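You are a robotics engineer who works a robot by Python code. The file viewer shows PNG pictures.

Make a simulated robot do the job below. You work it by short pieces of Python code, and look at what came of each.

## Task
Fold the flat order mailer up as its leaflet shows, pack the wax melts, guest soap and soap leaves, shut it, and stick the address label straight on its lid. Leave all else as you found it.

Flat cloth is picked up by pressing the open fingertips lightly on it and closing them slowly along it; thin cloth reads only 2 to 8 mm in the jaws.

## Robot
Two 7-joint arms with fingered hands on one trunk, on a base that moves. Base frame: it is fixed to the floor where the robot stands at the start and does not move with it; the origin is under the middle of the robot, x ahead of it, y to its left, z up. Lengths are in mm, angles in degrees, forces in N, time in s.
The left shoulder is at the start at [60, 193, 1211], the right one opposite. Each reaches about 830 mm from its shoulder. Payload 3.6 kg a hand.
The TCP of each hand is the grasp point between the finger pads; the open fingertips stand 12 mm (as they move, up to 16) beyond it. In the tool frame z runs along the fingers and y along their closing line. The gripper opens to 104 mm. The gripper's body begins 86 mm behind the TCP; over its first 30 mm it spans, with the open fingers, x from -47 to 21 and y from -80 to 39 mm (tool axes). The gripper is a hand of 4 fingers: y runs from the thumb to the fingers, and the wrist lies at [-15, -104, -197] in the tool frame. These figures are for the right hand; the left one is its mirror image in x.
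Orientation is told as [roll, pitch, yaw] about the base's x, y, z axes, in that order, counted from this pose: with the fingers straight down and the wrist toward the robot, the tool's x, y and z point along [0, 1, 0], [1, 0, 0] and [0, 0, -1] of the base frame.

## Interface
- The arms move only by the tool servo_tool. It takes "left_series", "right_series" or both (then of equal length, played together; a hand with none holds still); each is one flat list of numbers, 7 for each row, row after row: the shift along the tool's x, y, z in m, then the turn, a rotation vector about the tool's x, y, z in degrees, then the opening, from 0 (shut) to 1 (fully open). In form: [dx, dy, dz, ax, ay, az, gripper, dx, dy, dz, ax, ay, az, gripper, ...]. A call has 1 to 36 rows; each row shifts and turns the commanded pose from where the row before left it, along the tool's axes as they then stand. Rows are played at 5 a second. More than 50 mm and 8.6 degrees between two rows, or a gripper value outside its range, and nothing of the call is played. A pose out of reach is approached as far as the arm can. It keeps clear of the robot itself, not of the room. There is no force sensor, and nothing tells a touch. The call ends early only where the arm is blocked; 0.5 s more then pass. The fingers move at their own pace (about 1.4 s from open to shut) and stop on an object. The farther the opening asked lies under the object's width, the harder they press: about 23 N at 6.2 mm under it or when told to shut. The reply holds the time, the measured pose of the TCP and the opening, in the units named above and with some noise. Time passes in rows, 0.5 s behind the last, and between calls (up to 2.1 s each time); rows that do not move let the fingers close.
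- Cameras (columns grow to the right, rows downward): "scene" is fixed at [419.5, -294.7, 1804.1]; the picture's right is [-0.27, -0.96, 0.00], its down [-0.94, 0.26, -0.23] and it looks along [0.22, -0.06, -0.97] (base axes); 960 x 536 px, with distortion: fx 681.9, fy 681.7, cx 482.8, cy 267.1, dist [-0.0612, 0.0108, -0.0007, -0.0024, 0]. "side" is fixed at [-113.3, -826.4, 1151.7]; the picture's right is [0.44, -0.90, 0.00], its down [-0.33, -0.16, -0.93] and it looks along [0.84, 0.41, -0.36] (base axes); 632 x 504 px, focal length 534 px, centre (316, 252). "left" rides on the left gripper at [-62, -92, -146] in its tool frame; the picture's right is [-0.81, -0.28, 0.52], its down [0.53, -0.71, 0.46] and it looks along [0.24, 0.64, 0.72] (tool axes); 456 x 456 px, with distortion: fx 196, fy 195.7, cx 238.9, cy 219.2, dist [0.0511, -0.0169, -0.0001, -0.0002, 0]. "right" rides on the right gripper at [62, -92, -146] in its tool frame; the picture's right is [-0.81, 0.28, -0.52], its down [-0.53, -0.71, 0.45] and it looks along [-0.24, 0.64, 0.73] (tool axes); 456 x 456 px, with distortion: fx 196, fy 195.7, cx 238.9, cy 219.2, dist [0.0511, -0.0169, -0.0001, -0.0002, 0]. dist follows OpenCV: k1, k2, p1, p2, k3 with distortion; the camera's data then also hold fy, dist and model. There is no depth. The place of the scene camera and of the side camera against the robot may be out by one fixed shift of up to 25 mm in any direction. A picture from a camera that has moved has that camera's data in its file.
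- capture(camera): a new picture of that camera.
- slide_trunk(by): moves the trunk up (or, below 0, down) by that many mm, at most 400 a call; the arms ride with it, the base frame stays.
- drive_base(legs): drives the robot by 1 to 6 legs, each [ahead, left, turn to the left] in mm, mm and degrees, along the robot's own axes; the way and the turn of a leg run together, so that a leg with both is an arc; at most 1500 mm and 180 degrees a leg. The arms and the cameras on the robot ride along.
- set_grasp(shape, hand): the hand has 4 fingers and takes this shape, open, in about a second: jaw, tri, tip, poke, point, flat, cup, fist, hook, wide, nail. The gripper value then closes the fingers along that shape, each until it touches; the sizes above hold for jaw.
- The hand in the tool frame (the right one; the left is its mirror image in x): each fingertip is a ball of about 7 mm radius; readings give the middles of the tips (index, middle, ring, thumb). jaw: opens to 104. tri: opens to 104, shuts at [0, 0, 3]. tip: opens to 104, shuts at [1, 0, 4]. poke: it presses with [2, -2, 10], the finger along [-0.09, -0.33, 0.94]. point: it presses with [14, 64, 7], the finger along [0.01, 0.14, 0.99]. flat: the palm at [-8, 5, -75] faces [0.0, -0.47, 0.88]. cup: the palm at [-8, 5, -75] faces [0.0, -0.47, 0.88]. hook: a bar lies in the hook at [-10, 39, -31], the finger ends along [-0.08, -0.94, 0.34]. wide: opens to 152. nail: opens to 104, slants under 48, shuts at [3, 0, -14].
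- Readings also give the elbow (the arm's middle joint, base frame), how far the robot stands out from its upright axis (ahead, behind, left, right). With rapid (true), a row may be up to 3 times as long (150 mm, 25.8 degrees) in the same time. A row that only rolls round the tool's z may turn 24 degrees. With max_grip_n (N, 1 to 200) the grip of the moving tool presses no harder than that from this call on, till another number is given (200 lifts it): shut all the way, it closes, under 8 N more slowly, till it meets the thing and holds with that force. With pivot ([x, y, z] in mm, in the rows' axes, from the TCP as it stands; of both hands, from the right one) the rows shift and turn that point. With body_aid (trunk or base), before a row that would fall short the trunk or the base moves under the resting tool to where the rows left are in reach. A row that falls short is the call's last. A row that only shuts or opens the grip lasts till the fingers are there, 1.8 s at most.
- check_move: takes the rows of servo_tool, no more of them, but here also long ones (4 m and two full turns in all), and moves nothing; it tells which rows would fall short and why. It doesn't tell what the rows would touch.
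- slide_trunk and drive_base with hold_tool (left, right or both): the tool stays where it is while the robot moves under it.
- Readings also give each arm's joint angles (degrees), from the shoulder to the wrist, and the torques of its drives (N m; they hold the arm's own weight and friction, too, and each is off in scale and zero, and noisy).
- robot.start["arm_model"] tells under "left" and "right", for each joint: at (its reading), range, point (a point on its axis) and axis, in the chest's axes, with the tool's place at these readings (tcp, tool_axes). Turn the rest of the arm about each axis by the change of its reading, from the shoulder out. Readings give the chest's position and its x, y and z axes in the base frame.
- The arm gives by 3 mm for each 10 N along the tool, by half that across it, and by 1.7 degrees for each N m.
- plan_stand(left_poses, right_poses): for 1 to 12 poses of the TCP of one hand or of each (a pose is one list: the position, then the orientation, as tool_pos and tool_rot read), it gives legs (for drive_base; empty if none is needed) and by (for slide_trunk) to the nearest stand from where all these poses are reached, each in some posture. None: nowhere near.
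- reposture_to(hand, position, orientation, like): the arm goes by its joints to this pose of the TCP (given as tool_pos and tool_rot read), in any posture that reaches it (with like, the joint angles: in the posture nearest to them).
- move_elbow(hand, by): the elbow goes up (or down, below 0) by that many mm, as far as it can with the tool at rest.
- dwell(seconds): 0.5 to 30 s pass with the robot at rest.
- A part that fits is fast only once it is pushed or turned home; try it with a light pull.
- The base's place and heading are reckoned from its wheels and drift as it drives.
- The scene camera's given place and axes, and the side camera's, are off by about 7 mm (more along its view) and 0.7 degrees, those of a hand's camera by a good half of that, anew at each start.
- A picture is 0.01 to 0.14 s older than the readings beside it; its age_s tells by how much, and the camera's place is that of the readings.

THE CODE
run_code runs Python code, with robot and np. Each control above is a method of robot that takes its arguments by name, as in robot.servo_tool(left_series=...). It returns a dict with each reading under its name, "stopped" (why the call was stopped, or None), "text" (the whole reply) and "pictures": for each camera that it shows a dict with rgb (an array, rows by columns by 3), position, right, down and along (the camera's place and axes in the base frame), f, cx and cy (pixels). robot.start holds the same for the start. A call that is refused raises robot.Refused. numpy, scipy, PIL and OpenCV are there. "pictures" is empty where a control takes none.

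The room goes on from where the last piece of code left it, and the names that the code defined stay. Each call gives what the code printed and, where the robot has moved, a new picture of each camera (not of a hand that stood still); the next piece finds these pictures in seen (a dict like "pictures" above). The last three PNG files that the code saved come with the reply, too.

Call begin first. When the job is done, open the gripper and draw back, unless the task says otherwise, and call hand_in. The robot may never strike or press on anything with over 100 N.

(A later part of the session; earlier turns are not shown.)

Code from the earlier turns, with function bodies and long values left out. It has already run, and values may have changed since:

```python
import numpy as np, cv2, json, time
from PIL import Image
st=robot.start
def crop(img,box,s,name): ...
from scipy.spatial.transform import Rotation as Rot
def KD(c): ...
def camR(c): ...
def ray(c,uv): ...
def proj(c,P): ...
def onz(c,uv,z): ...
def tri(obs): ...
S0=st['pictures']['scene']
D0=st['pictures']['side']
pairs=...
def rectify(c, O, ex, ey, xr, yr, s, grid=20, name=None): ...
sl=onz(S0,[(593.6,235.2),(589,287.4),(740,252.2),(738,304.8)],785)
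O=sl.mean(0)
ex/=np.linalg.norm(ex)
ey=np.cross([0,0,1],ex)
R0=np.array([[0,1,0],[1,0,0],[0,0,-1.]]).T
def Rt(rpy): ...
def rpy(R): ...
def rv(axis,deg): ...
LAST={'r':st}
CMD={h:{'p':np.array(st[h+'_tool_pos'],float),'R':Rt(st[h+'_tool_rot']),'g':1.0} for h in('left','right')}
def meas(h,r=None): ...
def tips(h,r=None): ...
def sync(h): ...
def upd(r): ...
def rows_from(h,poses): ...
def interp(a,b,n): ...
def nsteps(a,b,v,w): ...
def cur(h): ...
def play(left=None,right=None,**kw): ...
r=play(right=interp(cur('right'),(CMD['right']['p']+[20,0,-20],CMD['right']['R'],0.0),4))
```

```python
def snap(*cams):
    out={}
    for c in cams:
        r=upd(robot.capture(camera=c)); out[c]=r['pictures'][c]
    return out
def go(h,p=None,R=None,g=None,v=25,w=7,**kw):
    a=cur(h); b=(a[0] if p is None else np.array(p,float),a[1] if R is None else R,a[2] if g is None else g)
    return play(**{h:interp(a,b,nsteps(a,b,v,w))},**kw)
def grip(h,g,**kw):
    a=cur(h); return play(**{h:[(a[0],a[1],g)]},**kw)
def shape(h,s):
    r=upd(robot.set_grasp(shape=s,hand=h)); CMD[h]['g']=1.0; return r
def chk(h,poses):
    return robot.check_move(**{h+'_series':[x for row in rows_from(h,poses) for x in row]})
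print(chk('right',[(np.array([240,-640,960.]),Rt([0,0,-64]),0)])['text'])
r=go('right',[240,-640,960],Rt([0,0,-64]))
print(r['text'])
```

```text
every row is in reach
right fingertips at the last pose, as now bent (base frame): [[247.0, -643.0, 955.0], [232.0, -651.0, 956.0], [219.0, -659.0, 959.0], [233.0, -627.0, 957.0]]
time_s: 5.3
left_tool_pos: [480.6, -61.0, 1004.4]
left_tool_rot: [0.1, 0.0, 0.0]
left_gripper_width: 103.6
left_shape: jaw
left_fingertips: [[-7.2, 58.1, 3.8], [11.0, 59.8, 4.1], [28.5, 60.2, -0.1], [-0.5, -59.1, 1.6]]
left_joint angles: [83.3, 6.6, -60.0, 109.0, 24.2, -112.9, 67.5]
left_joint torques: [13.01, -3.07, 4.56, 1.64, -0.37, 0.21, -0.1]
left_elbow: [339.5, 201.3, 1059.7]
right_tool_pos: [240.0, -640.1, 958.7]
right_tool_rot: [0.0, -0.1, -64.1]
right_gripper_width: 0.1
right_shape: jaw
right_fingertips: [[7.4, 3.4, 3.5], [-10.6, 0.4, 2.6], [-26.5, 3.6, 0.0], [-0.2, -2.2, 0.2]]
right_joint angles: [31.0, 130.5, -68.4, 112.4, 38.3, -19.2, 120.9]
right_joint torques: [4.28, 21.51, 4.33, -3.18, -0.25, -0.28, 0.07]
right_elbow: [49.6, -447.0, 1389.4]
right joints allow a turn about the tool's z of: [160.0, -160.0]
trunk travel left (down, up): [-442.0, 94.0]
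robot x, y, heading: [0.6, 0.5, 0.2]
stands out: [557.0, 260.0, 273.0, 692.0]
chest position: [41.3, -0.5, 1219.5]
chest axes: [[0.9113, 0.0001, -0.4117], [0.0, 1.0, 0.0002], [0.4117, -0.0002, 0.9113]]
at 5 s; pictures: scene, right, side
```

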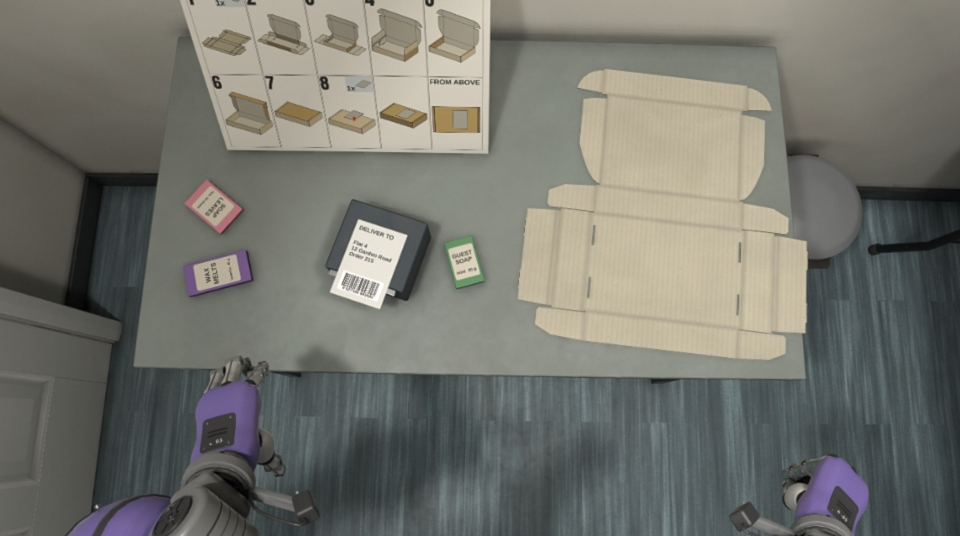

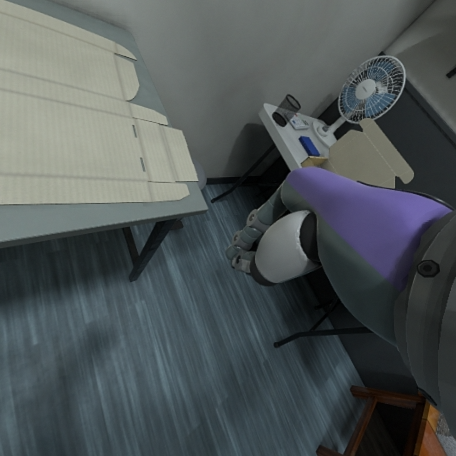

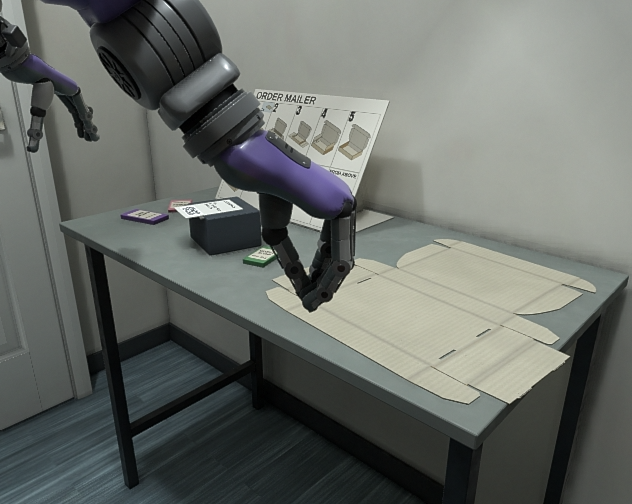

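```python
p=CMD['right']['p']; d=p-D0['position']; d/=np.linalg.norm(d)
x=d; y=np.cross(x,[0,0,1.]); y/=np.linalg.norm(y); z=np.cross(x,y)
Rp=np.c_[x,y,z]; print(rpy(Rp),z)
go('right',None,Rp)
def prof(g=None):
    c=snap('side')['side']; p,R=meas('right')
    return rectify(c,p,R[:,1],-R[:,2],(-110,110),(-40,150),2,20)
ims=[];info=[]
for s,gs in [('jaw',[0.0,0.3,1]),('tip',[0,0.3]),('poke',[1]),('point',[1]),('nail',[0.45,0.2,0]),('flat',[1]),('hook',[1])]:
    shape('right',s)
    for g in gs:
        grip('right',g); im=prof(); cv2.putText(im,f'{s} {g}',(250,370),0,0.8,(255,0,0),2); ims.append(im)
        print(s,g,LAST['r']['right_gripper_width'],LAST['r']['right_fingertips'])
Image.fromarray(np.vstack([np.hstack(ims[i:i+4]) for i in(0,4,8)])).save('a.png')
```

```text
[-25.6   0.  -62.2] [-0.4 -0.2 -0.9]
jaw 0.0 20.2 [[6.0, 46.3, 5.6], [-10.0, 2.9, 3.6], [-27.9, 4.3, 0.5], [-0.4, -3.8, 2.8]]
jaw 0.3 31.7 [[5.8, 22.6, 3.8], [-11.6, 22.7, 3.9], [-26.2, 23.2, 0.2], [-0.9, -23.8, 2.8]]
jaw 1 103.2 [[5.7, 57.2, 2.6], [-11.1, 58.9, 4.1], [-26.9, 58.7, -0.1], [-0.3, -59.9, 1.5]]
tip 0 0.0 [[2.0, 2.0, 3.1], [-8.8, -4.1, -46.7], [-25.4, -7.8, -56.4], [0.8, -9.0, 4.8]]
tip 0.3 30.5 [[-0.1, 21.7, 4.1], [-8.8, -4.1, -46.7], [-24.4, -7.5, -55.2], [0.4, -22.9, 3.5]]
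poke 1 0.0 [[2.6, 0.9, 3.4], [-8.2, -3.0, -46.6], [-24.7, -7.2, -55.8], [6.2, -3.5, -41.0]]
point 1 96.2 [[13.4, 62.1, 0.4], [-10.5, -7.1, -56.6], [-24.1, -10.1, -62.2], [16.7, 30.6, -27.5]]
nail 0.45 43.8 [[2.0, 30.0, -13.2], [-8.5, -3.5, -47.2], [-25.1, -6.4, -56.4], [1.0, -30.3, -14.0]]
nail 0.2 20.9 [[3.1, 17.5, -13.7], [-8.5, -3.5, -47.2], [-24.9, -6.6, -55.1], [2.8, -18.5, -15.6]]
nail 0 0.2 [[3.8, 5.1, -12.9], [-8.5, -3.5, -47.2], [-24.9, -6.6, -55.1], [3.8, -6.9, -13.7]]
flat 1 0.2 [[12.7, 96.6, -25.2], [-11.7, 105.9, -19.1], [-33.1, 98.3, -24.0], [40.7, 57.1, -46.7]]
hook 1 40.1 [[7.5, 33.0, -16.4], [-10.6, 37.4, -9.7], [-27.6, 31.6, -15.7], [49.2, 49.5, -42.1]]
at 35 s; pictures: scene, right, side, a.png
```

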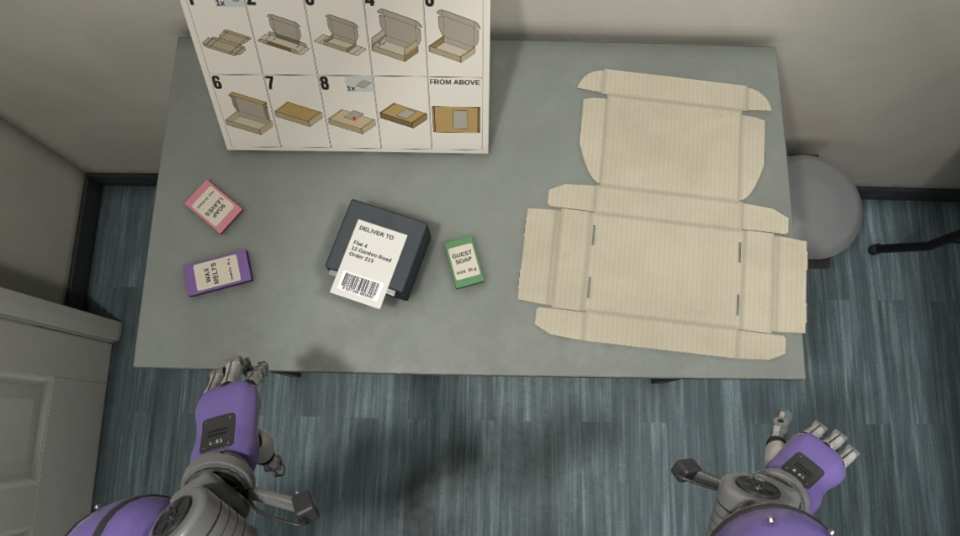

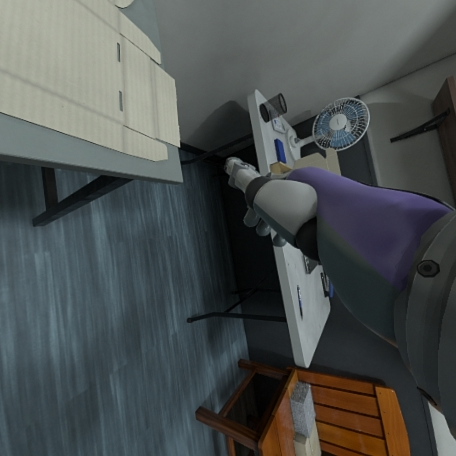

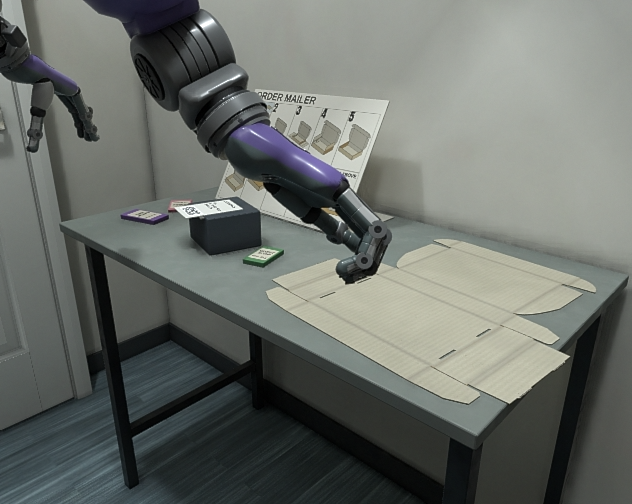

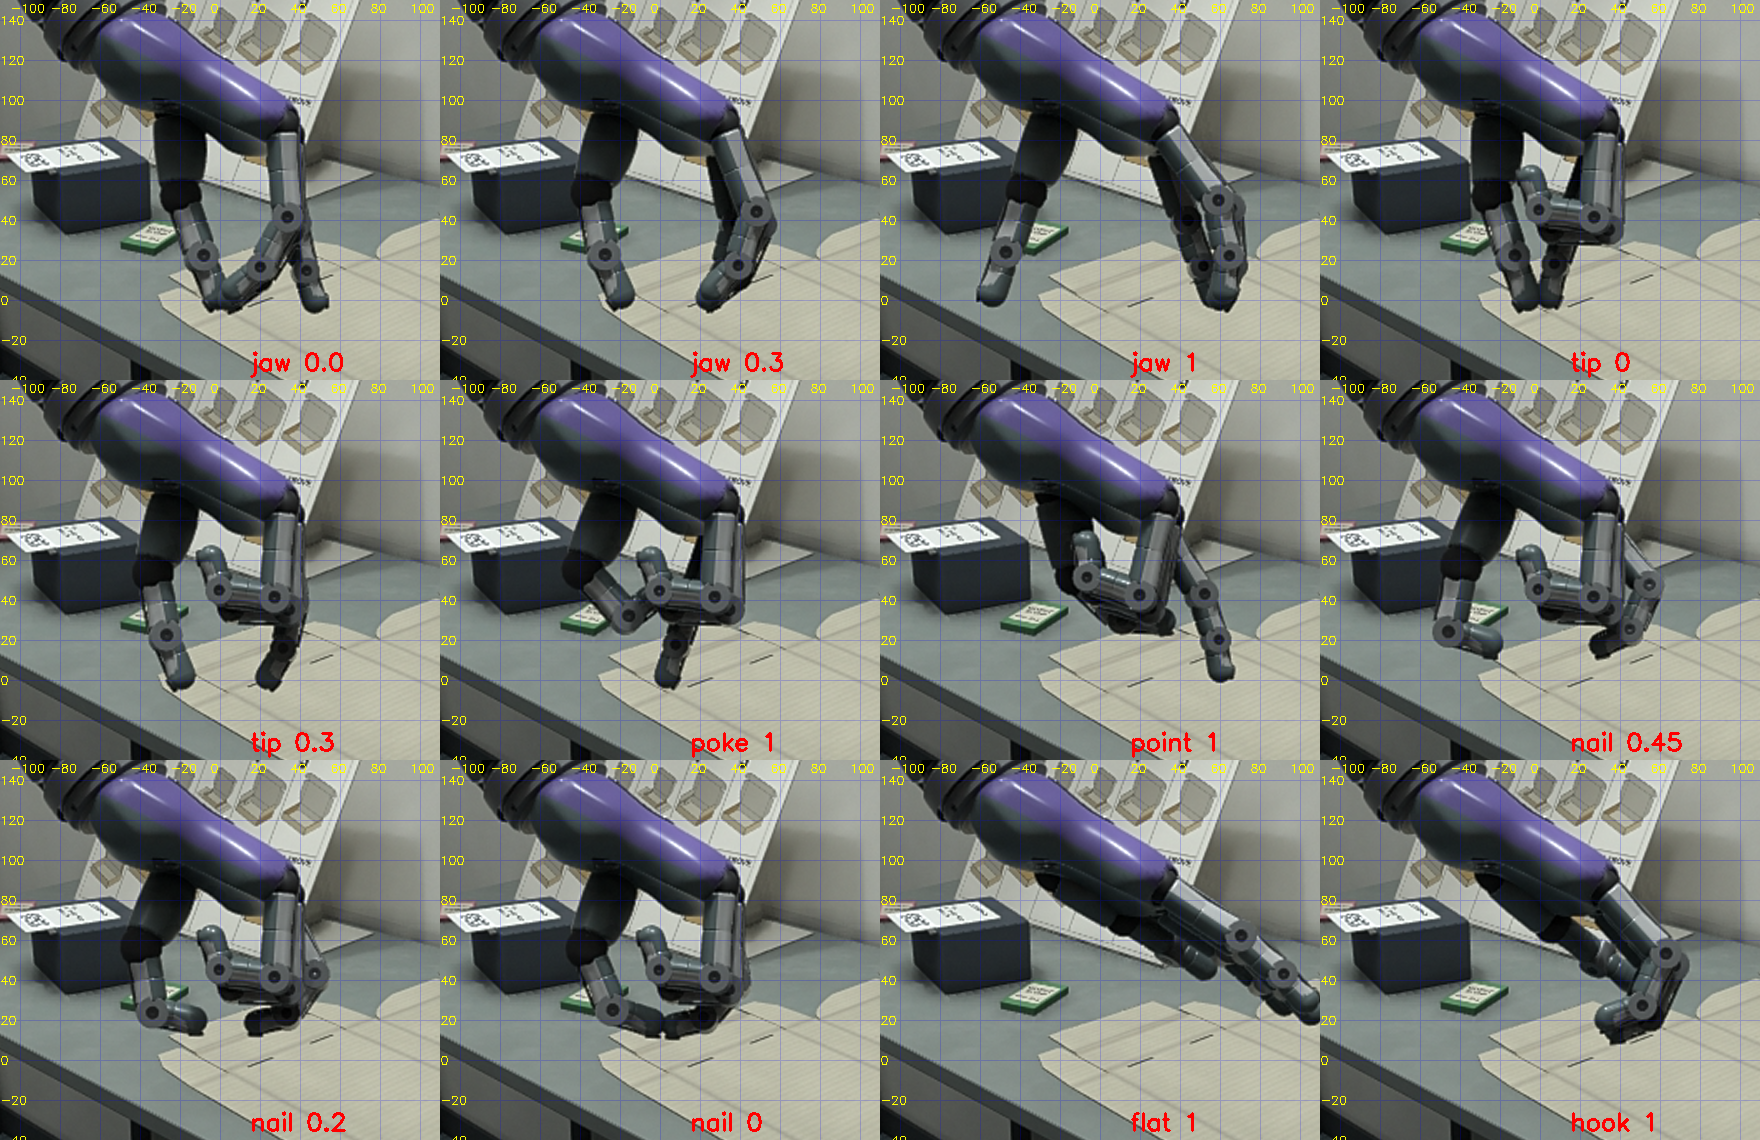

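```python
AM={h:{k:np.array(v,float) for k,v in st['arm_model'][h].items()} for h in('left','right')}
def fk_chest(h,q,full=False):
    m=AM[h];R=np.eye(3);t=np.zeros(3);pts=[];axs=[]
    for i in range(7):
        pts.append(R@m['point'][i]+t);axs.append(R@m['axis'][i])
        Ri=Rot.from_rotvec(m['axis'][i]/np.linalg.norm(m['axis'][i])*np.radians(q[i]-m['at'][i])).as_matrix()
        t=t+R@(m['point'][i]-Ri@m['point'][i]);R=R@Ri
    out=(R@m['tcp']+t,R@m['tool_axes'].T)
    return out+(np.array(pts),np.array(axs)) if full else out
def chest(r=None):
    r=r or LAST['r']; return np.array(r['chest position'],float),np.array(r['chest axes'],float).T
def fk(h,q,ch=None):
    c,C=ch or chest(); p,R,pts,axs=fk_chest(h,q,True); return c+C@p,C@R,c+pts@C.T,axs@C.T
p,R,pts,_=fk('right',LAST['r']['right_joint angles']); print(p,rpy(R),meas('right')[0],rpy(meas('right')[1]),pts,LAST['r']['right_elbow'])
def jac(h,q,ch=None):
    p,R,pts,axs=fk(h,q,ch); return p,R,np.vstack([np.cross(axs,p-pts).T,axs.T])
def ik(h,p,R,q0,ch=None,it=60,margin=3):
    q=np.array(q0,float);lo=AM[h]['range'][:,0]+margin;hi=AM[h]['range'][:,1]-margin
    W=np.array([1,1,1,200,200,200.])
    for k in range(it):
        a,A,J=jac(h,q,ch); e=np.r_[p-a,Rot.from_matrix(R@A.T).as_rotvec()]*W
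        if np.linalg.norm(e)<0.5: break
        Jw=J*W[:,None]
        for _ in range(3):
            dq=np.degrees(Jw.T@np.linalg.solve(Jw@Jw.T+400*np.eye(6),e))
            bad=((q>=hi-1e-6)&(dq>0))|((q<=lo+1e-6)&(dq<0))
            if not bad.any(): break
            Jw[:,bad]=0
        s=np.abs(dq).max()
        if s>15: dq*=15/s
        q=np.clip(q+dq,lo,hi)
    return q,np.linalg.norm(e)
def ik_all(h,p,R,ch=None,n=12,seed=0):
    rng=np.random.default_rng(seed);res=[]
    for i in range(n):
        q0=rng.uniform(AM[h]['range'][:,0],AM[h]['range'][:,1])*0.7
        q,e=ik(h,np.array(p,float),R,q0,ch)
        if e<1: res.append(q)
    return res
t=time.time()
ch=(np.array([41.5,0,1218.5]),chest(st)[1])
for P,o in [((450,0,800),(0,0,0)),((450,-220,800),(0,0,90)),((450,-120,800),(0,0,90)),((320,-50,800),(0,0,0)),((600,-150,800),(0,0,90)),((600,-100,820),(0,0,135))]:
    s=ik_all('right',P,Rt(o),ch); print(P,o,len(s))
    for q in s[:4]: print('   ',q,fk('right',q,ch)[2][3])
print(time.time()-t)
```

```text
[ 238.1 -639.9  959.8] [-25.7   0.2 -62. ] [ 239.5 -639.9  959.2] [-25.7   0.1 -62.1] [[  59.4 -124.9 1211.7]
 [  59.4 -192.9 1211.7]
 [  84.1 -257.5 1274.8]
 [ 154.5 -423.8 1401. ]
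 [ 194.1 -469.4 1325.7]
 [ 252.9 -514.3 1144.3]
 [ 251.5 -552.4 1104.6]] [155.9, -422.6, 1398.6]
(450, 0, 800) (0, 0, 0) 8
    [  82.4   24.8  -95.5  108.5 -161.    82.3  -87.4] [ 309.2 -296.9 1052. ]
    [ 21.5 -19.9 -18.5 108.6 -27.8 -74.6  10.4] [ 73.8 -77.6 919.2]
    [ 22.  -18.8 -19.3 108.5 -27.4 -75.2  11.6] [ 75.8 -82.9 917.2]
    [  82.4   24.8  -95.5  108.5 -161.    82.3  -87.4] [ 309.2 -296.9 1052. ]
(450, -220, 800) (0, 0, 90) 8
    [ 120.3   -8.3  144.    86.8  -90.8  -73.4 -166.4] [ 371.7 -164.6 1219.9]
    [ 106.9  -20.   120.6   86.6  -72.3  -92.2 -163.5] [ 357.1 -109.5 1157.3]
    [ 54.7  48.3 -40.   86.7 -89.6  73.8 106.5] [ 191.4 -412.9 1030.6]
    [  47.4   39.8  -23.6   86.7 -100.    84.5  105.6] [ 181.6 -383.4  993.6]
(450, -120, 800) (0, 0, 90) 7
    [  43.2   -3.2    9.2   92.    33.3 -111.9  -85.1] [ 188.3 -179.6  924.9]
    [ 58.6  40.  -47.8  92.1 -98.1  69.7 120.7] [ 218.8 -376.4 1012.6]
    [  48.5   29.1  -27.6   92.  -110.5   84.   116.9] [ 198.1 -332.3  966.4]
    [-63.  142.1  43.1  92.1 149.6 -25.2 -87.2] [ 318.9 -368.4 1201.6]
(320, -50, 800) (0, 0, 0) 7
    [ 105.8   18.  -136.4  133.  -161.    88.8  -43.7] [ 356.3 -270.  1145.2]
    [ -7.6 -20.  -19.3 133.1 -27.4 -67.6  -0.4] [-69.8 -76.8 949.5]
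    [ -7.2 -18.8 -19.9 133.1 -27.5 -68.2   0.9] [-68.9 -82.5 946.7]
    [ 105.7   18.1 -136.3  133.  -161.    88.9  -43.8] [ 356.1 -270.5 1144.8]
(600, -150, 800) (0, 0, 90) 6
    [ 103.4   -1.6  143.3   26.5 -100.1  -74.2 -121.7] [ 362.2 -201.1 1128.9]
    [  88.9   -6.    69.9   26.4  -28.9  -89.1 -114.5] [ 347.  -187.3 1085.3]
    [ 84.9  15.8 -49.6  26.6 -91.9  77.1  86.4] [ 336.1 -256.1 1077. ]
    [  82.4   12.8  -31.7   26.3 -108.9   81.3   85.5] [ 334.3 -246.5 1069.3]
(600, -100, 820) (0, 0, 135) 0
0.9140381813049316
at 35 s; pictures: none, as the robot has not moved
```

```python
shape('right','jaw')
tg=[(np.array([300,-560,1000.]),Rt([0,0,0]),1),(np.array([330,-450,1000.]),Rt([0,-10,100]),1)]
print(chk('right',tg)['text'])
go('right',tg[0][0],tg[0][1]); r=go('right',tg[1][0],tg[1][1]); print(r['right_joint angles'],r['right_elbow'])
c=snap('right')['right']; crop(c['rgb'],(0,0,456,456),2.5,'a.png')
```

```text
every row is in reach
right fingertips at the last pose, as now bent (base frame): [[314.0, -396.0, 1005.0], [330.0, -391.0, 1006.0], [346.0, -390.0, 1009.0], [335.0, -507.0, 987.0]]
[5.7, 106.3, -9.0, 79.6, -25.8, 90.0, 57.0] [110.8, -492.2, 1280.6]
at 41 s; pictures: scene, right, side, a.png
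```

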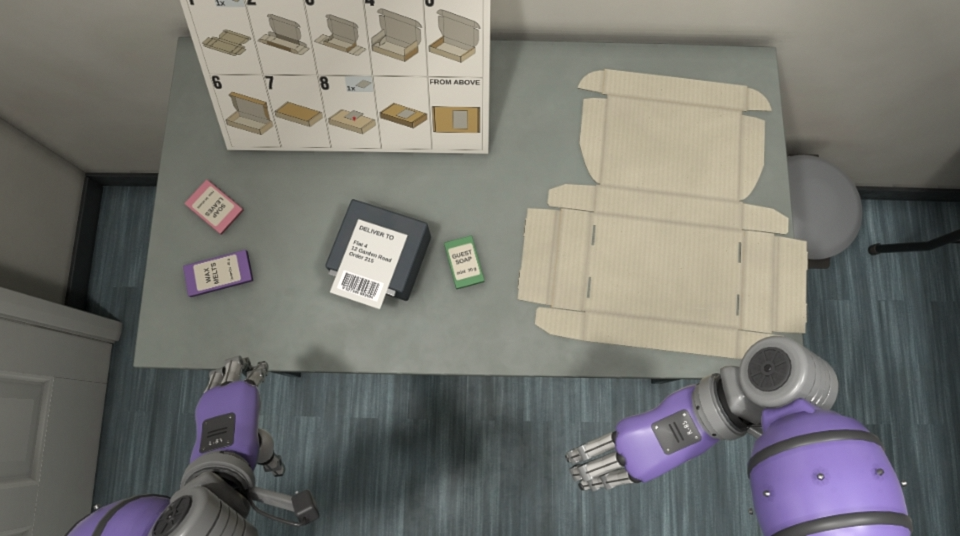

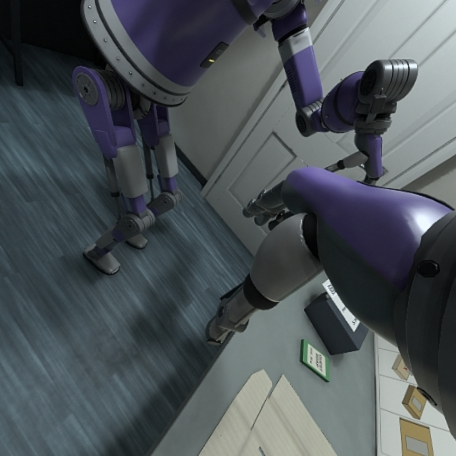

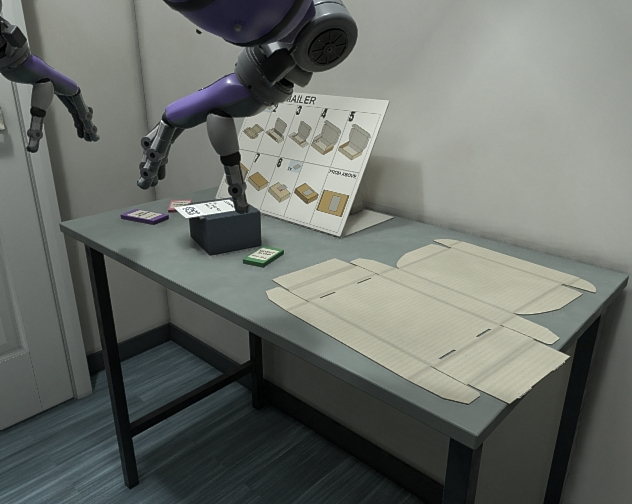

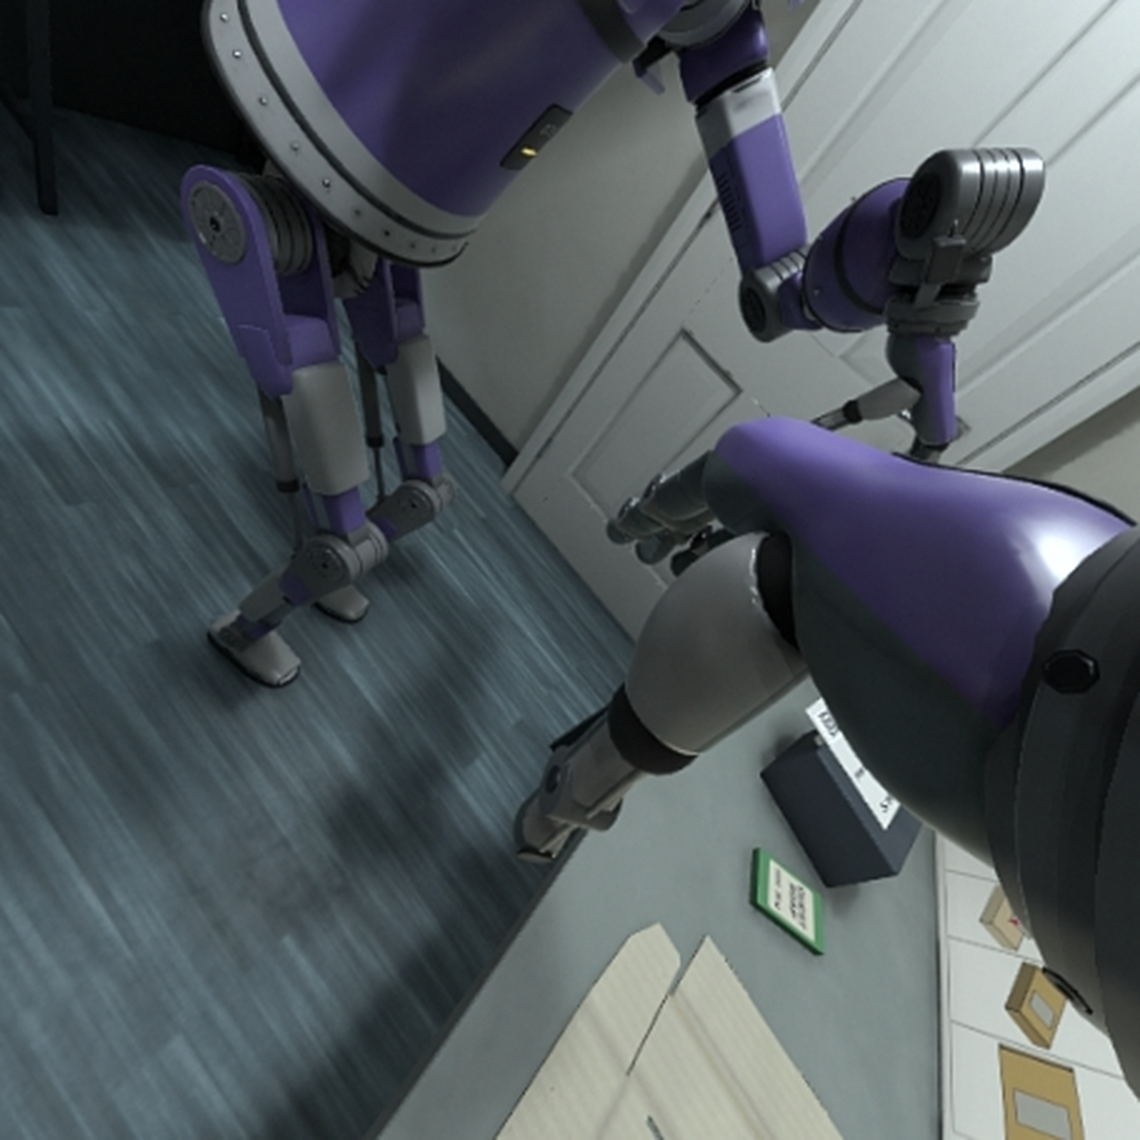

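```python
go('right',[330,-300,1020],Rt([0,-20,30]))
print(chk('left',[(np.array([400,200,1020.]),Rt([0,-20,-30]),1)])['text'])
r=go('left',[400,200,1020],Rt([0,-20,-30])); print(r['text'])
CH=[]
for by in (90,-90,-80,-80,160):
    r=upd(robot.slide_trunk(by=by)); print(by,r['stopped'],r['chest position'],r['chest axes'][0],r['trunk travel left (down, up)'],r['stands out'],r['left_tool_pos'],r['right_tool_pos']); CH.append(chest())
sync('left');sync('right')
```

```text
left hand would fall short: row 1 (row 1: joint 4 at its end (1 is at the shoulder); short by 100.0 mm and 13.0 degrees; the last pose is in reach with the trunk moved by 50.0 mm; with body_aid the robot looks for a place from which the rows are in reach)
left fingertips at the last pose, as now bent (base frame): [[445.0, 166.0, 1037.0], [455.0, 180.0, 1036.0], [463.0, 195.0, 1040.0], [353.0, 226.0, 997.0]]
time_s: 46.2
left_tool_pos: [431.9, 103.0, 1014.4]
left_tool_rot: [-1.2, -12.7, -19.1]
left_gripper_width: 103.6
left_shape: jaw
left_fingertips: [[-7.2, 58.1, 3.8], [11.0, 59.8, 4.1], [28.5, 60.2, -0.1], [-0.5, -59.1, 1.6]]
left_joint angles: [69.5, 52.7, -48.0, 143.8, 36.3, -83.0, 54.3]
left_joint torques: [9.3, 2.23, 4.86, 0.63, -0.32, 0.35, -0.05]
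left_elbow: [220.9, 429.5, 1080.7]
left hand out of reach, approached as far as the arm can: row 8 (row 8: joint 4 at its end (1 is at the shoulder); short by 26.0 mm and 3.0 degrees)
right_tool_pos: [329.9, -300.5, 1018.8]
right_tool_rot: [0.1, -20.1, 30.0]
right_gripper_width: 104.1
right_shape: jaw
right_fingertips: [[6.0, 58.1, 3.6], [-11.1, 58.5, 3.7], [-27.7, 58.3, 0.0], [1.0, -60.2, 1.7]]
right_joint angles: [64.1, 124.8, -70.7, 142.9, 21.1, 5.7, 62.6]
right_joint torques: [1.43, 13.55, 7.05, 0.84, 0.11, 0.44, 0.11]
right_elbow: [-31.6, -463.5, 1335.9]
left joints allow a turn about the tool's z of: [240.0, 0.0]
trunk travel left (down, up): [-442.0, 94.0]
robot x, y, heading: [0.6, 0.4, 0.2]
stands out: [506.0, 260.0, 501.0, 532.0]
chest position: [41.8, 1.0, 1219.7]
chest axes: [[0.9119, 0.0001, -0.4104], [0.0, 1.0, 0.0002], [0.4104, -0.0002, 0.9119]]
90 None [-13.0, 0.4, 1312.0] [0.9899, 0.0, -0.1415] [-532.0, 4.0] [506.0, 260.0, 469.0, 554.0] [431.9, 103.1, 1101.6] [328.3, -300.7, 1107.9]
-90 None [41.4, 1.7, 1219.9] [0.9125, 0.0, -0.4092] [-442.0, 94.0] [505.0, 260.0, 448.0, 530.0] [431.0, 103.1, 1013.7] [328.9, -300.2, 1019.8]
-80 None [60.8, -0.1, 1139.3] [0.8578, 0.0, -0.514] [-362.0, 174.0] [501.0, 270.0, 439.0, 528.0] [425.4, 103.3, 891.7] [327.5, -302.8, 927.8]
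-80 None [73.0, 0.7, 1064.7] [0.8178, 0.0, -0.5755] [-282.0, 254.0] [498.0, 287.0, 429.0, 530.0] [421.1, 102.7, 797.0] [327.4, -302.9, 839.5]
160 None [42.1, 1.0, 1217.6] [0.9112, 0.0, -0.4119] [-442.0, 94.0] [498.0, 260.0, 427.0, 534.0] [420.4, 103.9, 955.1] [326.6, -303.3, 1000.0]
at 55 s; pictures: scene, right, left, side
```

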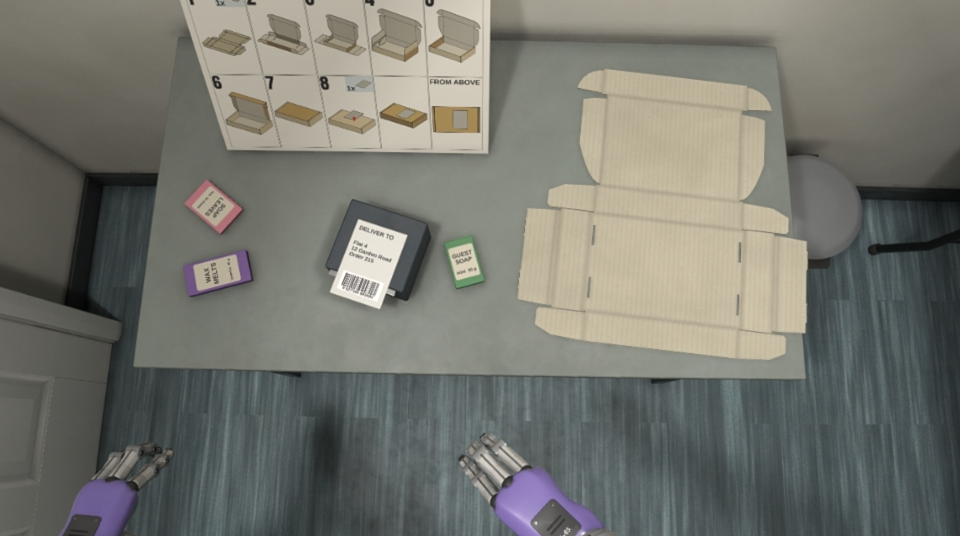

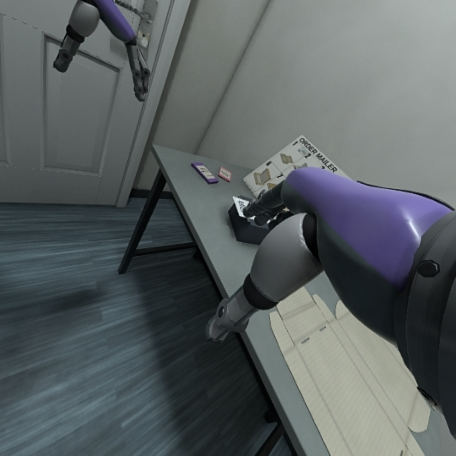

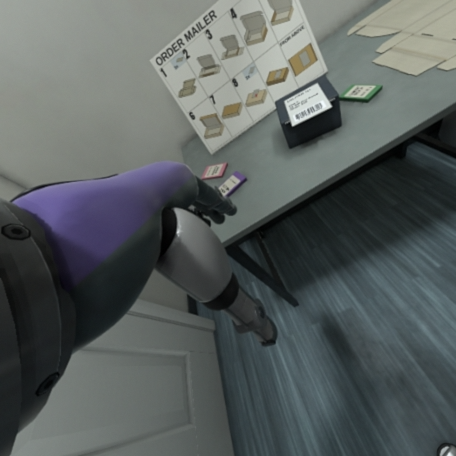

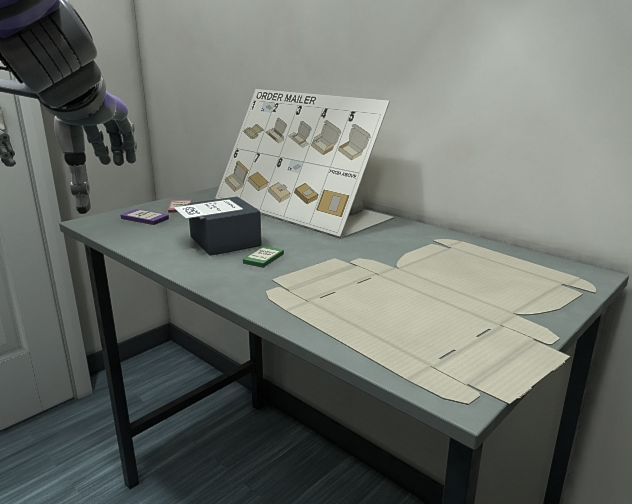

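```python
def extra(r):
    keys=('time_s','left_','right_','trunk travel','robot x','stands out','chest ','left joints allow','right joints allow')
    return [l for l in r['text'].split('\n') if l.strip() and not l.startswith(keys)]
class Halt(Exception): pass
def play(left=None,right=None,quiet=False,**kw):
    seq={h:s for h,s in(('left',left),('right',right)) if s}
    n=len(next(iter(seq.values())))
    for i in range(0,n,36):
        args={h+'_series':[x for row in rows_from(h,s[i:i+36]) for x in row] for h,s in seq.items()}
        r=upd(robot.servo_tool(**args,**kw))
        for h,s in seq.items():
            q,Q,g=s[i:i+36][-1]; CMD[h].update(p=np.array(q,float),R=Q,g=g)
        ex_=extra(r)
        if ex_: print('NOTE:',ex_)
        if r['stopped'] or any(('out of reach' in l or 'short' in l or 'blocked' in l) for l in ex_):
            for h in seq: sync(h)
            raise Halt(f"{r['stopped']} {ex_}")
    return r
def margin(h,q): return np.minimum(q-AM[h]['range'][:,0],AM[h]['range'][:,1]-q)
def fam(h,p,R,n=40,ch=None):
    s=ik_all(h,p,R,ch,n); s.sort(key=lambda q:-margin(h,q).min()); return s
for P,o in [((380,-220,950),(0,0,30)),((400,0,800),(0,0,0)),((420,-150,800),(0,0,90)),((420,50,800),(0,0,60))]:
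    s=fam('right',P,Rt(o)); print(P,o,len(s))
    for q in s[:10]: print('   ',q,fk('right',q)[2][3],margin('right',q).min().round())
```

```text
(380, -220, 950) (0, 0, 30) 29
    [  30.1   76.7  -15.1  139.8 -120.3   60.1 -155. ] [  96.3 -493.4 1133.3] 4.0
    [ -59.8   94.4   68.8  139.8 -121.9   47.3 -145.4] [ 112.2 -500.6 1204.1] 4.0
    [ 32.2  78.  -17.7 139.8  59.7 -59.   26. ] [  98.  -494.9 1140.2] 4.0
    [ -6.4 109.6   7.7 139.8  50.  -32.2  51.6] [ 140.5 -484.2 1287.8] 4.0
    [ 129.1   85.3 -120.5  139.8   58.   -46.6   35.2] [ 113.  -500.5 1208. ] 4.0
    [ -6.1 110.3   7.1 139.8  49.4 -31.6  52.5] [ 141.9 -482.9 1291.2] 4.0
    [ 24.7  44.1   5.6 139.8  55.1 -89.8   5.8] [  90.8 -410.6  987.4] 4.0
    [  28.1   26.1   12.2  139.8   48.2 -105.1   -6.3] [ 107.  -334.3  934.4] 4.0
    [ 41.7  82.  -29.1 139.8  59.4 -54.9  28.7] [ 101.8 -498.5 1162.1] 4.0
    [ 27.3  73.8 -11.  139.8  59.7 -62.8  23.2] [  93.8 -489.6 1118.4] 4.0
(400, 0, 800) (0, 0, 0) 22
    [ 29.1   7.5 -43.4 117.3 -16.6 -88.4  41.8] [ 107.3 -212.5  900.3] 27.0
    [ 34.6  12.6 -49.5 117.3 -12.5 -90.4  49.5] [ 133.9 -238.2  908.4] 25.0
    [ 37.9  15.3 -53.3 117.3 -10.  -91.3  53.9] [ 149.6 -251.3  915. ] 24.0
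    [ 67.8  26.1 -85.3 117.3   8.6 -91.7  86. ] [ 263.7 -302.7  998.5] 23.0
    [ 65.7  25.9 -83.1 117.3   7.4 -92.   84. ] [ 256.8 -302.   991.7] 23.0
    [ 45.7  20.  -61.7 117.3  -4.6 -92.5  63.2] [ 183.3 -274.1  933.3] 22.0
    [ 53.2  23.2 -69.8 117.3   0.2 -92.8  71.5] [ 213.  -289.1  953.8] 22.0
    [ 15.6 -11.5 -27.6 117.3 -27.6 -78.9  18.6] [  40.1 -116.2  905.9] 12.0
    [ 15.2 -12.1 -27.1 117.3 -27.9 -78.5  17.8] [  38.3 -112.9  906.9] 11.0
    [ 13.5 -15.8 -24.8 117.3 -29.4 -76.5  14. ] [ 30.4 -95.  912.8] 7.0
(420, -150, 800) (0, 0, 90) 23
    [ 55.3  48.2 -48.3  98.8  85.7 -66.4 -60.1] [ 192.5 -409.6 1027.3] 45.0
    [ 52.6  46.4 -43.9  98.8 -96.5  69.2 119.6] [ 187.7 -403.6 1017. ] 45.0
    [ 62.9  51.8 -59.7  98.8 -89.4  59.9 120.2] [ 204.6 -421.  1052.1] 45.0
    [ 76.8  54.9 -79.2  98.8 -81.3  50.4 119.2] [ 224.7 -430.3 1090.3] 45.0
    [ 51.1  45.3 -41.4  98.8  82.4 -70.7 -60.6] [ 185.  -399.9 1011.3] 44.0
    [  48.3   42.8  -36.4   98.8 -100.2   74.2  118.8] [ 179.6 -390.7  998.8] 41.0
    [  42.6   35.3  -24.8   98.8 -107.1   83.2  116.6] [ 167.7 -362.1  969.4] 32.0
    [  42.3   34.8  -24.    98.9 -107.6   83.8  116.5] [ 166.8 -360.1  967.6] 31.0
    [ 41.9  34.  -23.   98.8  71.7 -84.7 -63.9] [ 166.1 -356.5  964.8] 30.0
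    [ 39.8  28.9 -16.8  98.8  67.2 -90.2 -65.9] [ 161.  -335.   949.6] 25.0
(420, 50, 800) (0, 0, 60) 25
    [ 72.1  28.9 -79.3 105.4  41.9 -53.1  16.8] [ 276.5 -317.  1020.4] 39.0
    [ 48.7  18.4 -49.5 105.5  35.1 -69.3  -5.9] [ 202.5 -269.1  941.2] 39.0
    [ 50.9  20.2 -52.5 105.5  36.2 -67.6  -3.4] [ 211.  -277.4  948.4] 39.0
    [ 76.   29.4 -84.1 105.5  42.2 -50.7  20.4] [ 286.5 -319.2 1034.1] 39.0
    [ 51.3  20.5 -53.1 105.5  36.3 -67.3  -2.8] [ 212.4 -278.8  949.7] 38.0
    [ 80.3  29.6 -89.4 105.5  42.4 -47.9  24.4] [ 297.3 -320.2 1049.8] 38.0
    [ 41.8  11.6 -39.7 105.4  30.8 -74.9 -15. ] [ 174.4 -236.2  921. ] 35.0
    [ 35.5   2.6 -29.6 105.4  24.9 -80.4 -25.6] [ 145.6 -191.2  907.9] 26.0
    [ 34.6   1.  -28.1 105.5  23.9 -81.2 -27.4] [ 141.3 -183.5  906.8] 24.0
    [ 110.3   20.4 -126.9  105.5   32.   -28.3   64.2] [ 358.8 -278.7 1170.6] 20.0
at 55 s; pictures: none, as the robot has not moved
```

```python
def repost(h,p,R,like=None):
    kw={} if like is None else {'like':[float(x) for x in like]}
    r=upd(robot.reposture_to(hand=h,position=[float(x) for x in p],orientation=[float(x) for x in rpy(R)],**kw))
    CMD[h].update(p=np.array(p,float),R=R)
    if extra(r) or r['stopped']: print('NOTE',r['stopped'],extra(r))
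    return r
def state(*hs):
    r=LAST['r']
    for h in hs or('left','right'):
        print(h,r[h+'_tool_pos'],r[h+'_tool_rot'],'err',meas(h)[0]-CMD[h]['p'],'w',r[h+'_gripper_width'],'q',r[h+'_joint angles'],'elb',r[h+'_elbow'])
for h,s in(('right',-1),('left',1)):
    p=np.array([430,s*170,950.]);R=Rt([0,0,-s*35])
    q,e=ik(h,p,R,[65,50,-60,125,50,-65,25]); print(q,e)
    repost(h,p,R,q)
state(); print(LAST['r']['stands out'])
```

```text
[ 68.2  66.3 -50.8 130.8  59.5 -63.5  24.9] 0.030344072382790792
[ 68.2  66.1 -50.9 131.1  59.2 -63.8  25.3] 0.028754915691862018
left [429.3, 169.4, 950.5] [0.1, 0.0, -35.2] err [-0.7 -0.6  0.5] w 103.6 q [67.8, 66.0, -50.6, 130.7, 59.3, -63.7, 24.6] elb [170.9, 467.0, 1117.8]
right [430.8, -169.7, 950.7] [0.0, 0.0, 35.0] err [0.8 0.3 0.7] w 104.1 q [68.3, 66.1, -51.3, 130.7, 59.1, -63.5, 25.1] elb [179.3, -467.8, 1118.8]
[509.0, 260.0, 541.0, 541.0]
at 59 s; pictures: scene, right, left, side
```

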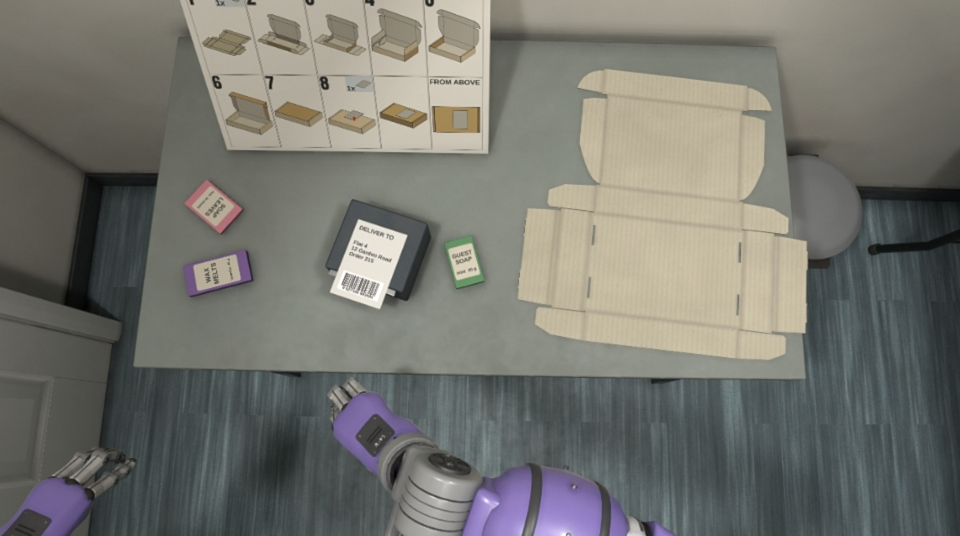

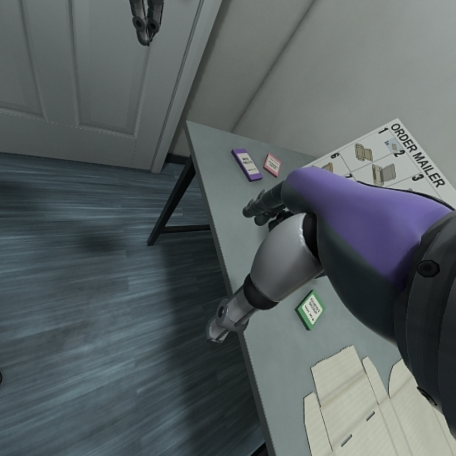

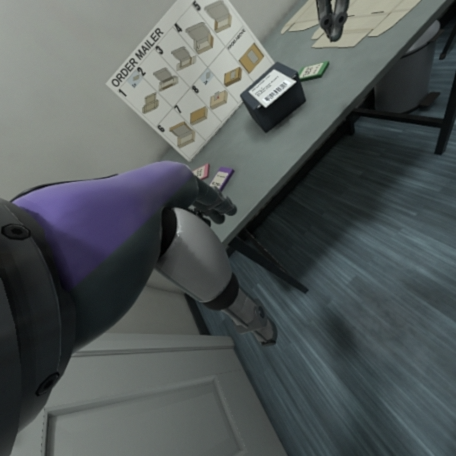

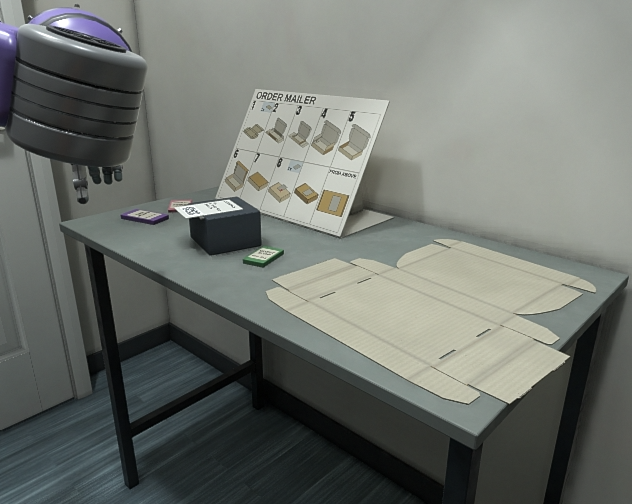

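```python
r=upd(robot.drive_base(legs=[[0,0,-21],[0,-349,0],[325,0,0]])); print(r['text']); sync('left');sync('right')
```

```text
time_s: 65.9
left_tool_pos: [641.5, -436.0, 950.4]
left_tool_rot: [0.2, 0.0, -55.6]
left_gripper_width: 103.6
left_shape: jaw
left_fingertips: [[-7.2, 58.1, 3.8], [11.0, 59.8, 4.1], [28.5, 60.2, -0.1], [-0.5, -59.1, 1.6]]
left_joint angles: [67.7, 65.9, -50.5, 130.7, 59.3, -63.8, 24.6]
left_joint torques: [8.07, 4.46, 5.87, 0.64, 0.07, 0.53, -0.09]
left_elbow: [505.2, -65.7, 1119.0]
right_tool_pos: [524.6, -754.2, 950.2]
right_tool_rot: [-0.2, 0.0, 14.5]
right_gripper_width: 104.1
right_shape: jaw
right_fingertips: [[6.0, 58.1, 3.6], [-11.1, 58.5, 3.7], [-27.7, 58.3, 0.0], [1.0, -60.2, 1.7]]
right_joint angles: [68.3, 66.1, -51.3, 130.8, 59.1, -63.5, 25.1]
right_joint torques: [11.87, 9.13, 9.25, 2.56, -0.17, 0.59, 0.03]
right_elbow: [181.6, -946.6, 1118.4]
trunk travel left (down, up): [-441.0, 95.0]
robot x, y, heading: [181.0, -444.1, -20.5]
stands out: [509.0, 260.0, 541.0, 541.0]
chest position: [219.3, -460.7, 1217.1]
chest axes: [[0.854, -0.3181, -0.4116], [0.3491, 0.9371, 0.0], [0.3858, -0.1437, 0.9113]]
at 66 s; pictures: scene, right, left, side
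```

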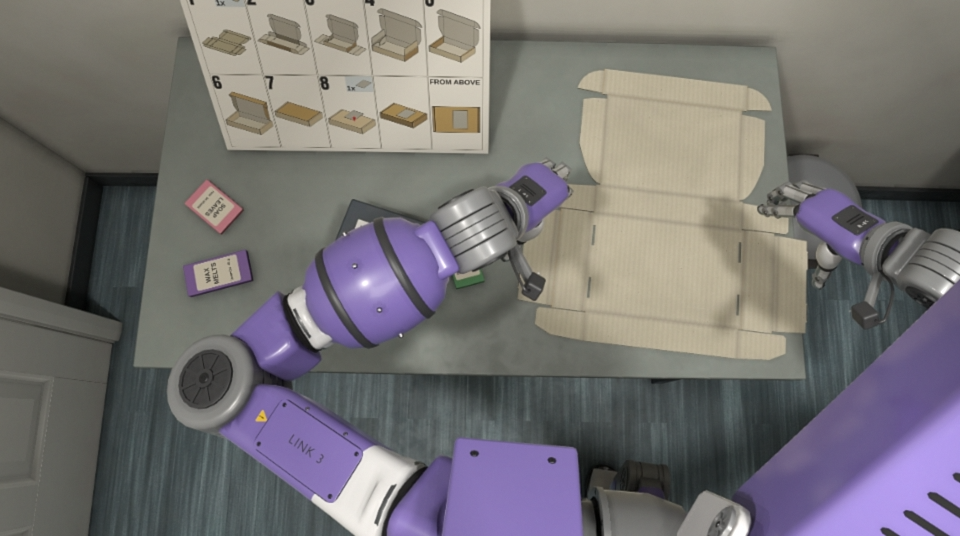

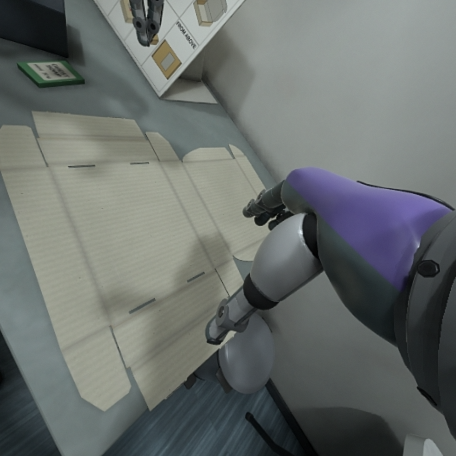

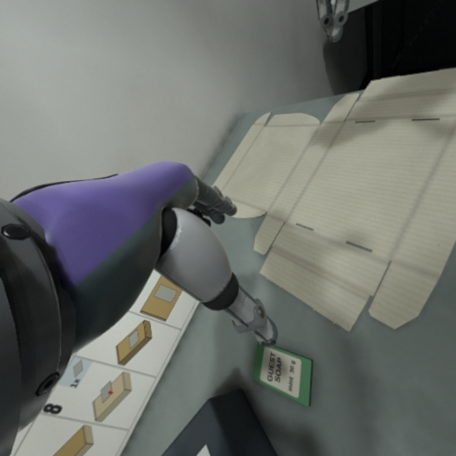

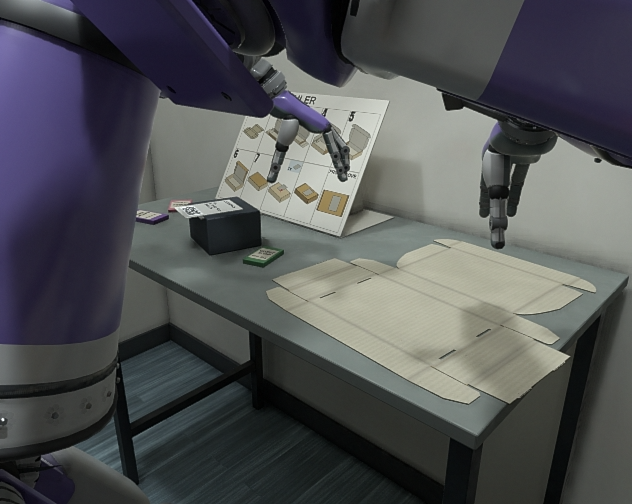

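```python
class Frame:
    def __init__(s,O,yaw): s.O=np.array(O,float); s.yaw=float(yaw)
    @property
    def M(s):
        a=np.radians(s.yaw); return np.array([[np.sin(a),np.cos(a),0],[-np.cos(a),np.sin(a),0],[0,0,1]])
    def W(s,P): return s.O+np.array(P,float)@s.M.T
    def L(s,P): return (np.array(P,float)-s.O)@s.M
    def R(s,yaw=0,pitch=0,roll=0): return Rt([roll,pitch,yaw+s.yaw])
    def __repr__(s): return f'Frame({s.O.round(1).tolist()},{s.yaw:.2f})'
B=Frame(O,-22.49)
print(B.M[:,0]*100,ex*100)
def hsnap(h):
    c=snap(h)[h]; c['tool']=meas(h); c['hand']=h; return c
CAL=[]
for h,s in(('right',1),('left',-1)):
    oth='left' if s==1 else 'right'
    go(oth,B.W([-s*230,-30,190]),B.R(-s*35))
    for P,o in [((150,30,165),(35,0,0)),((130,40,80),(30,0,0)),((80,100,90),(70,0,0)),((140,-20,110),(0,-15,0)),((60,60,150),(50,10,0)),((120,120,120),(20,-20,s*10)),((20,80,90),(80,-20,0)),((150,0,75),(50,-25,-s*15))]:
        go(h,B.W([s*P[0],P[1],P[2]]),B.R(s*o[0],o[1],o[2]),v=30); robot.dwell(seconds=0.5)
        CAL.append(hsnap(h))
    go(h,B.W([s*230,-30,190]),B.R(s*35))
state()
Image.fromarray(np.vstack([np.hstack([c['rgb'] for c in CAL[i:i+4]]) for i in(0,4,8,12)])).save('a.png')
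```

```text
[-38.3 -92.4   0. ] [-38.2 -92.4  -0. ]
left [629.4, -404.1, 974.5] [-0.2, 0.1, -57.4] err [ 0.8  1.1 -0.5] w 103.6 q [51.2, 68.3, -27.4, 134.5, 66.8, -68.7, 16.6] elb [477.4, -44.7, 1107.3]
right [452.4, -830.2, 973.0] [0.3, -0.2, 12.5] err [-0.2 -0.  -2. ] w 104.1 q [16.9, 108.4, -11.8, 133.5, 78.0, -27.2, 19.2] elb [104.7, -941.3, 1300.8]
at 107 s; pictures: scene, right, left, side, a.png
```

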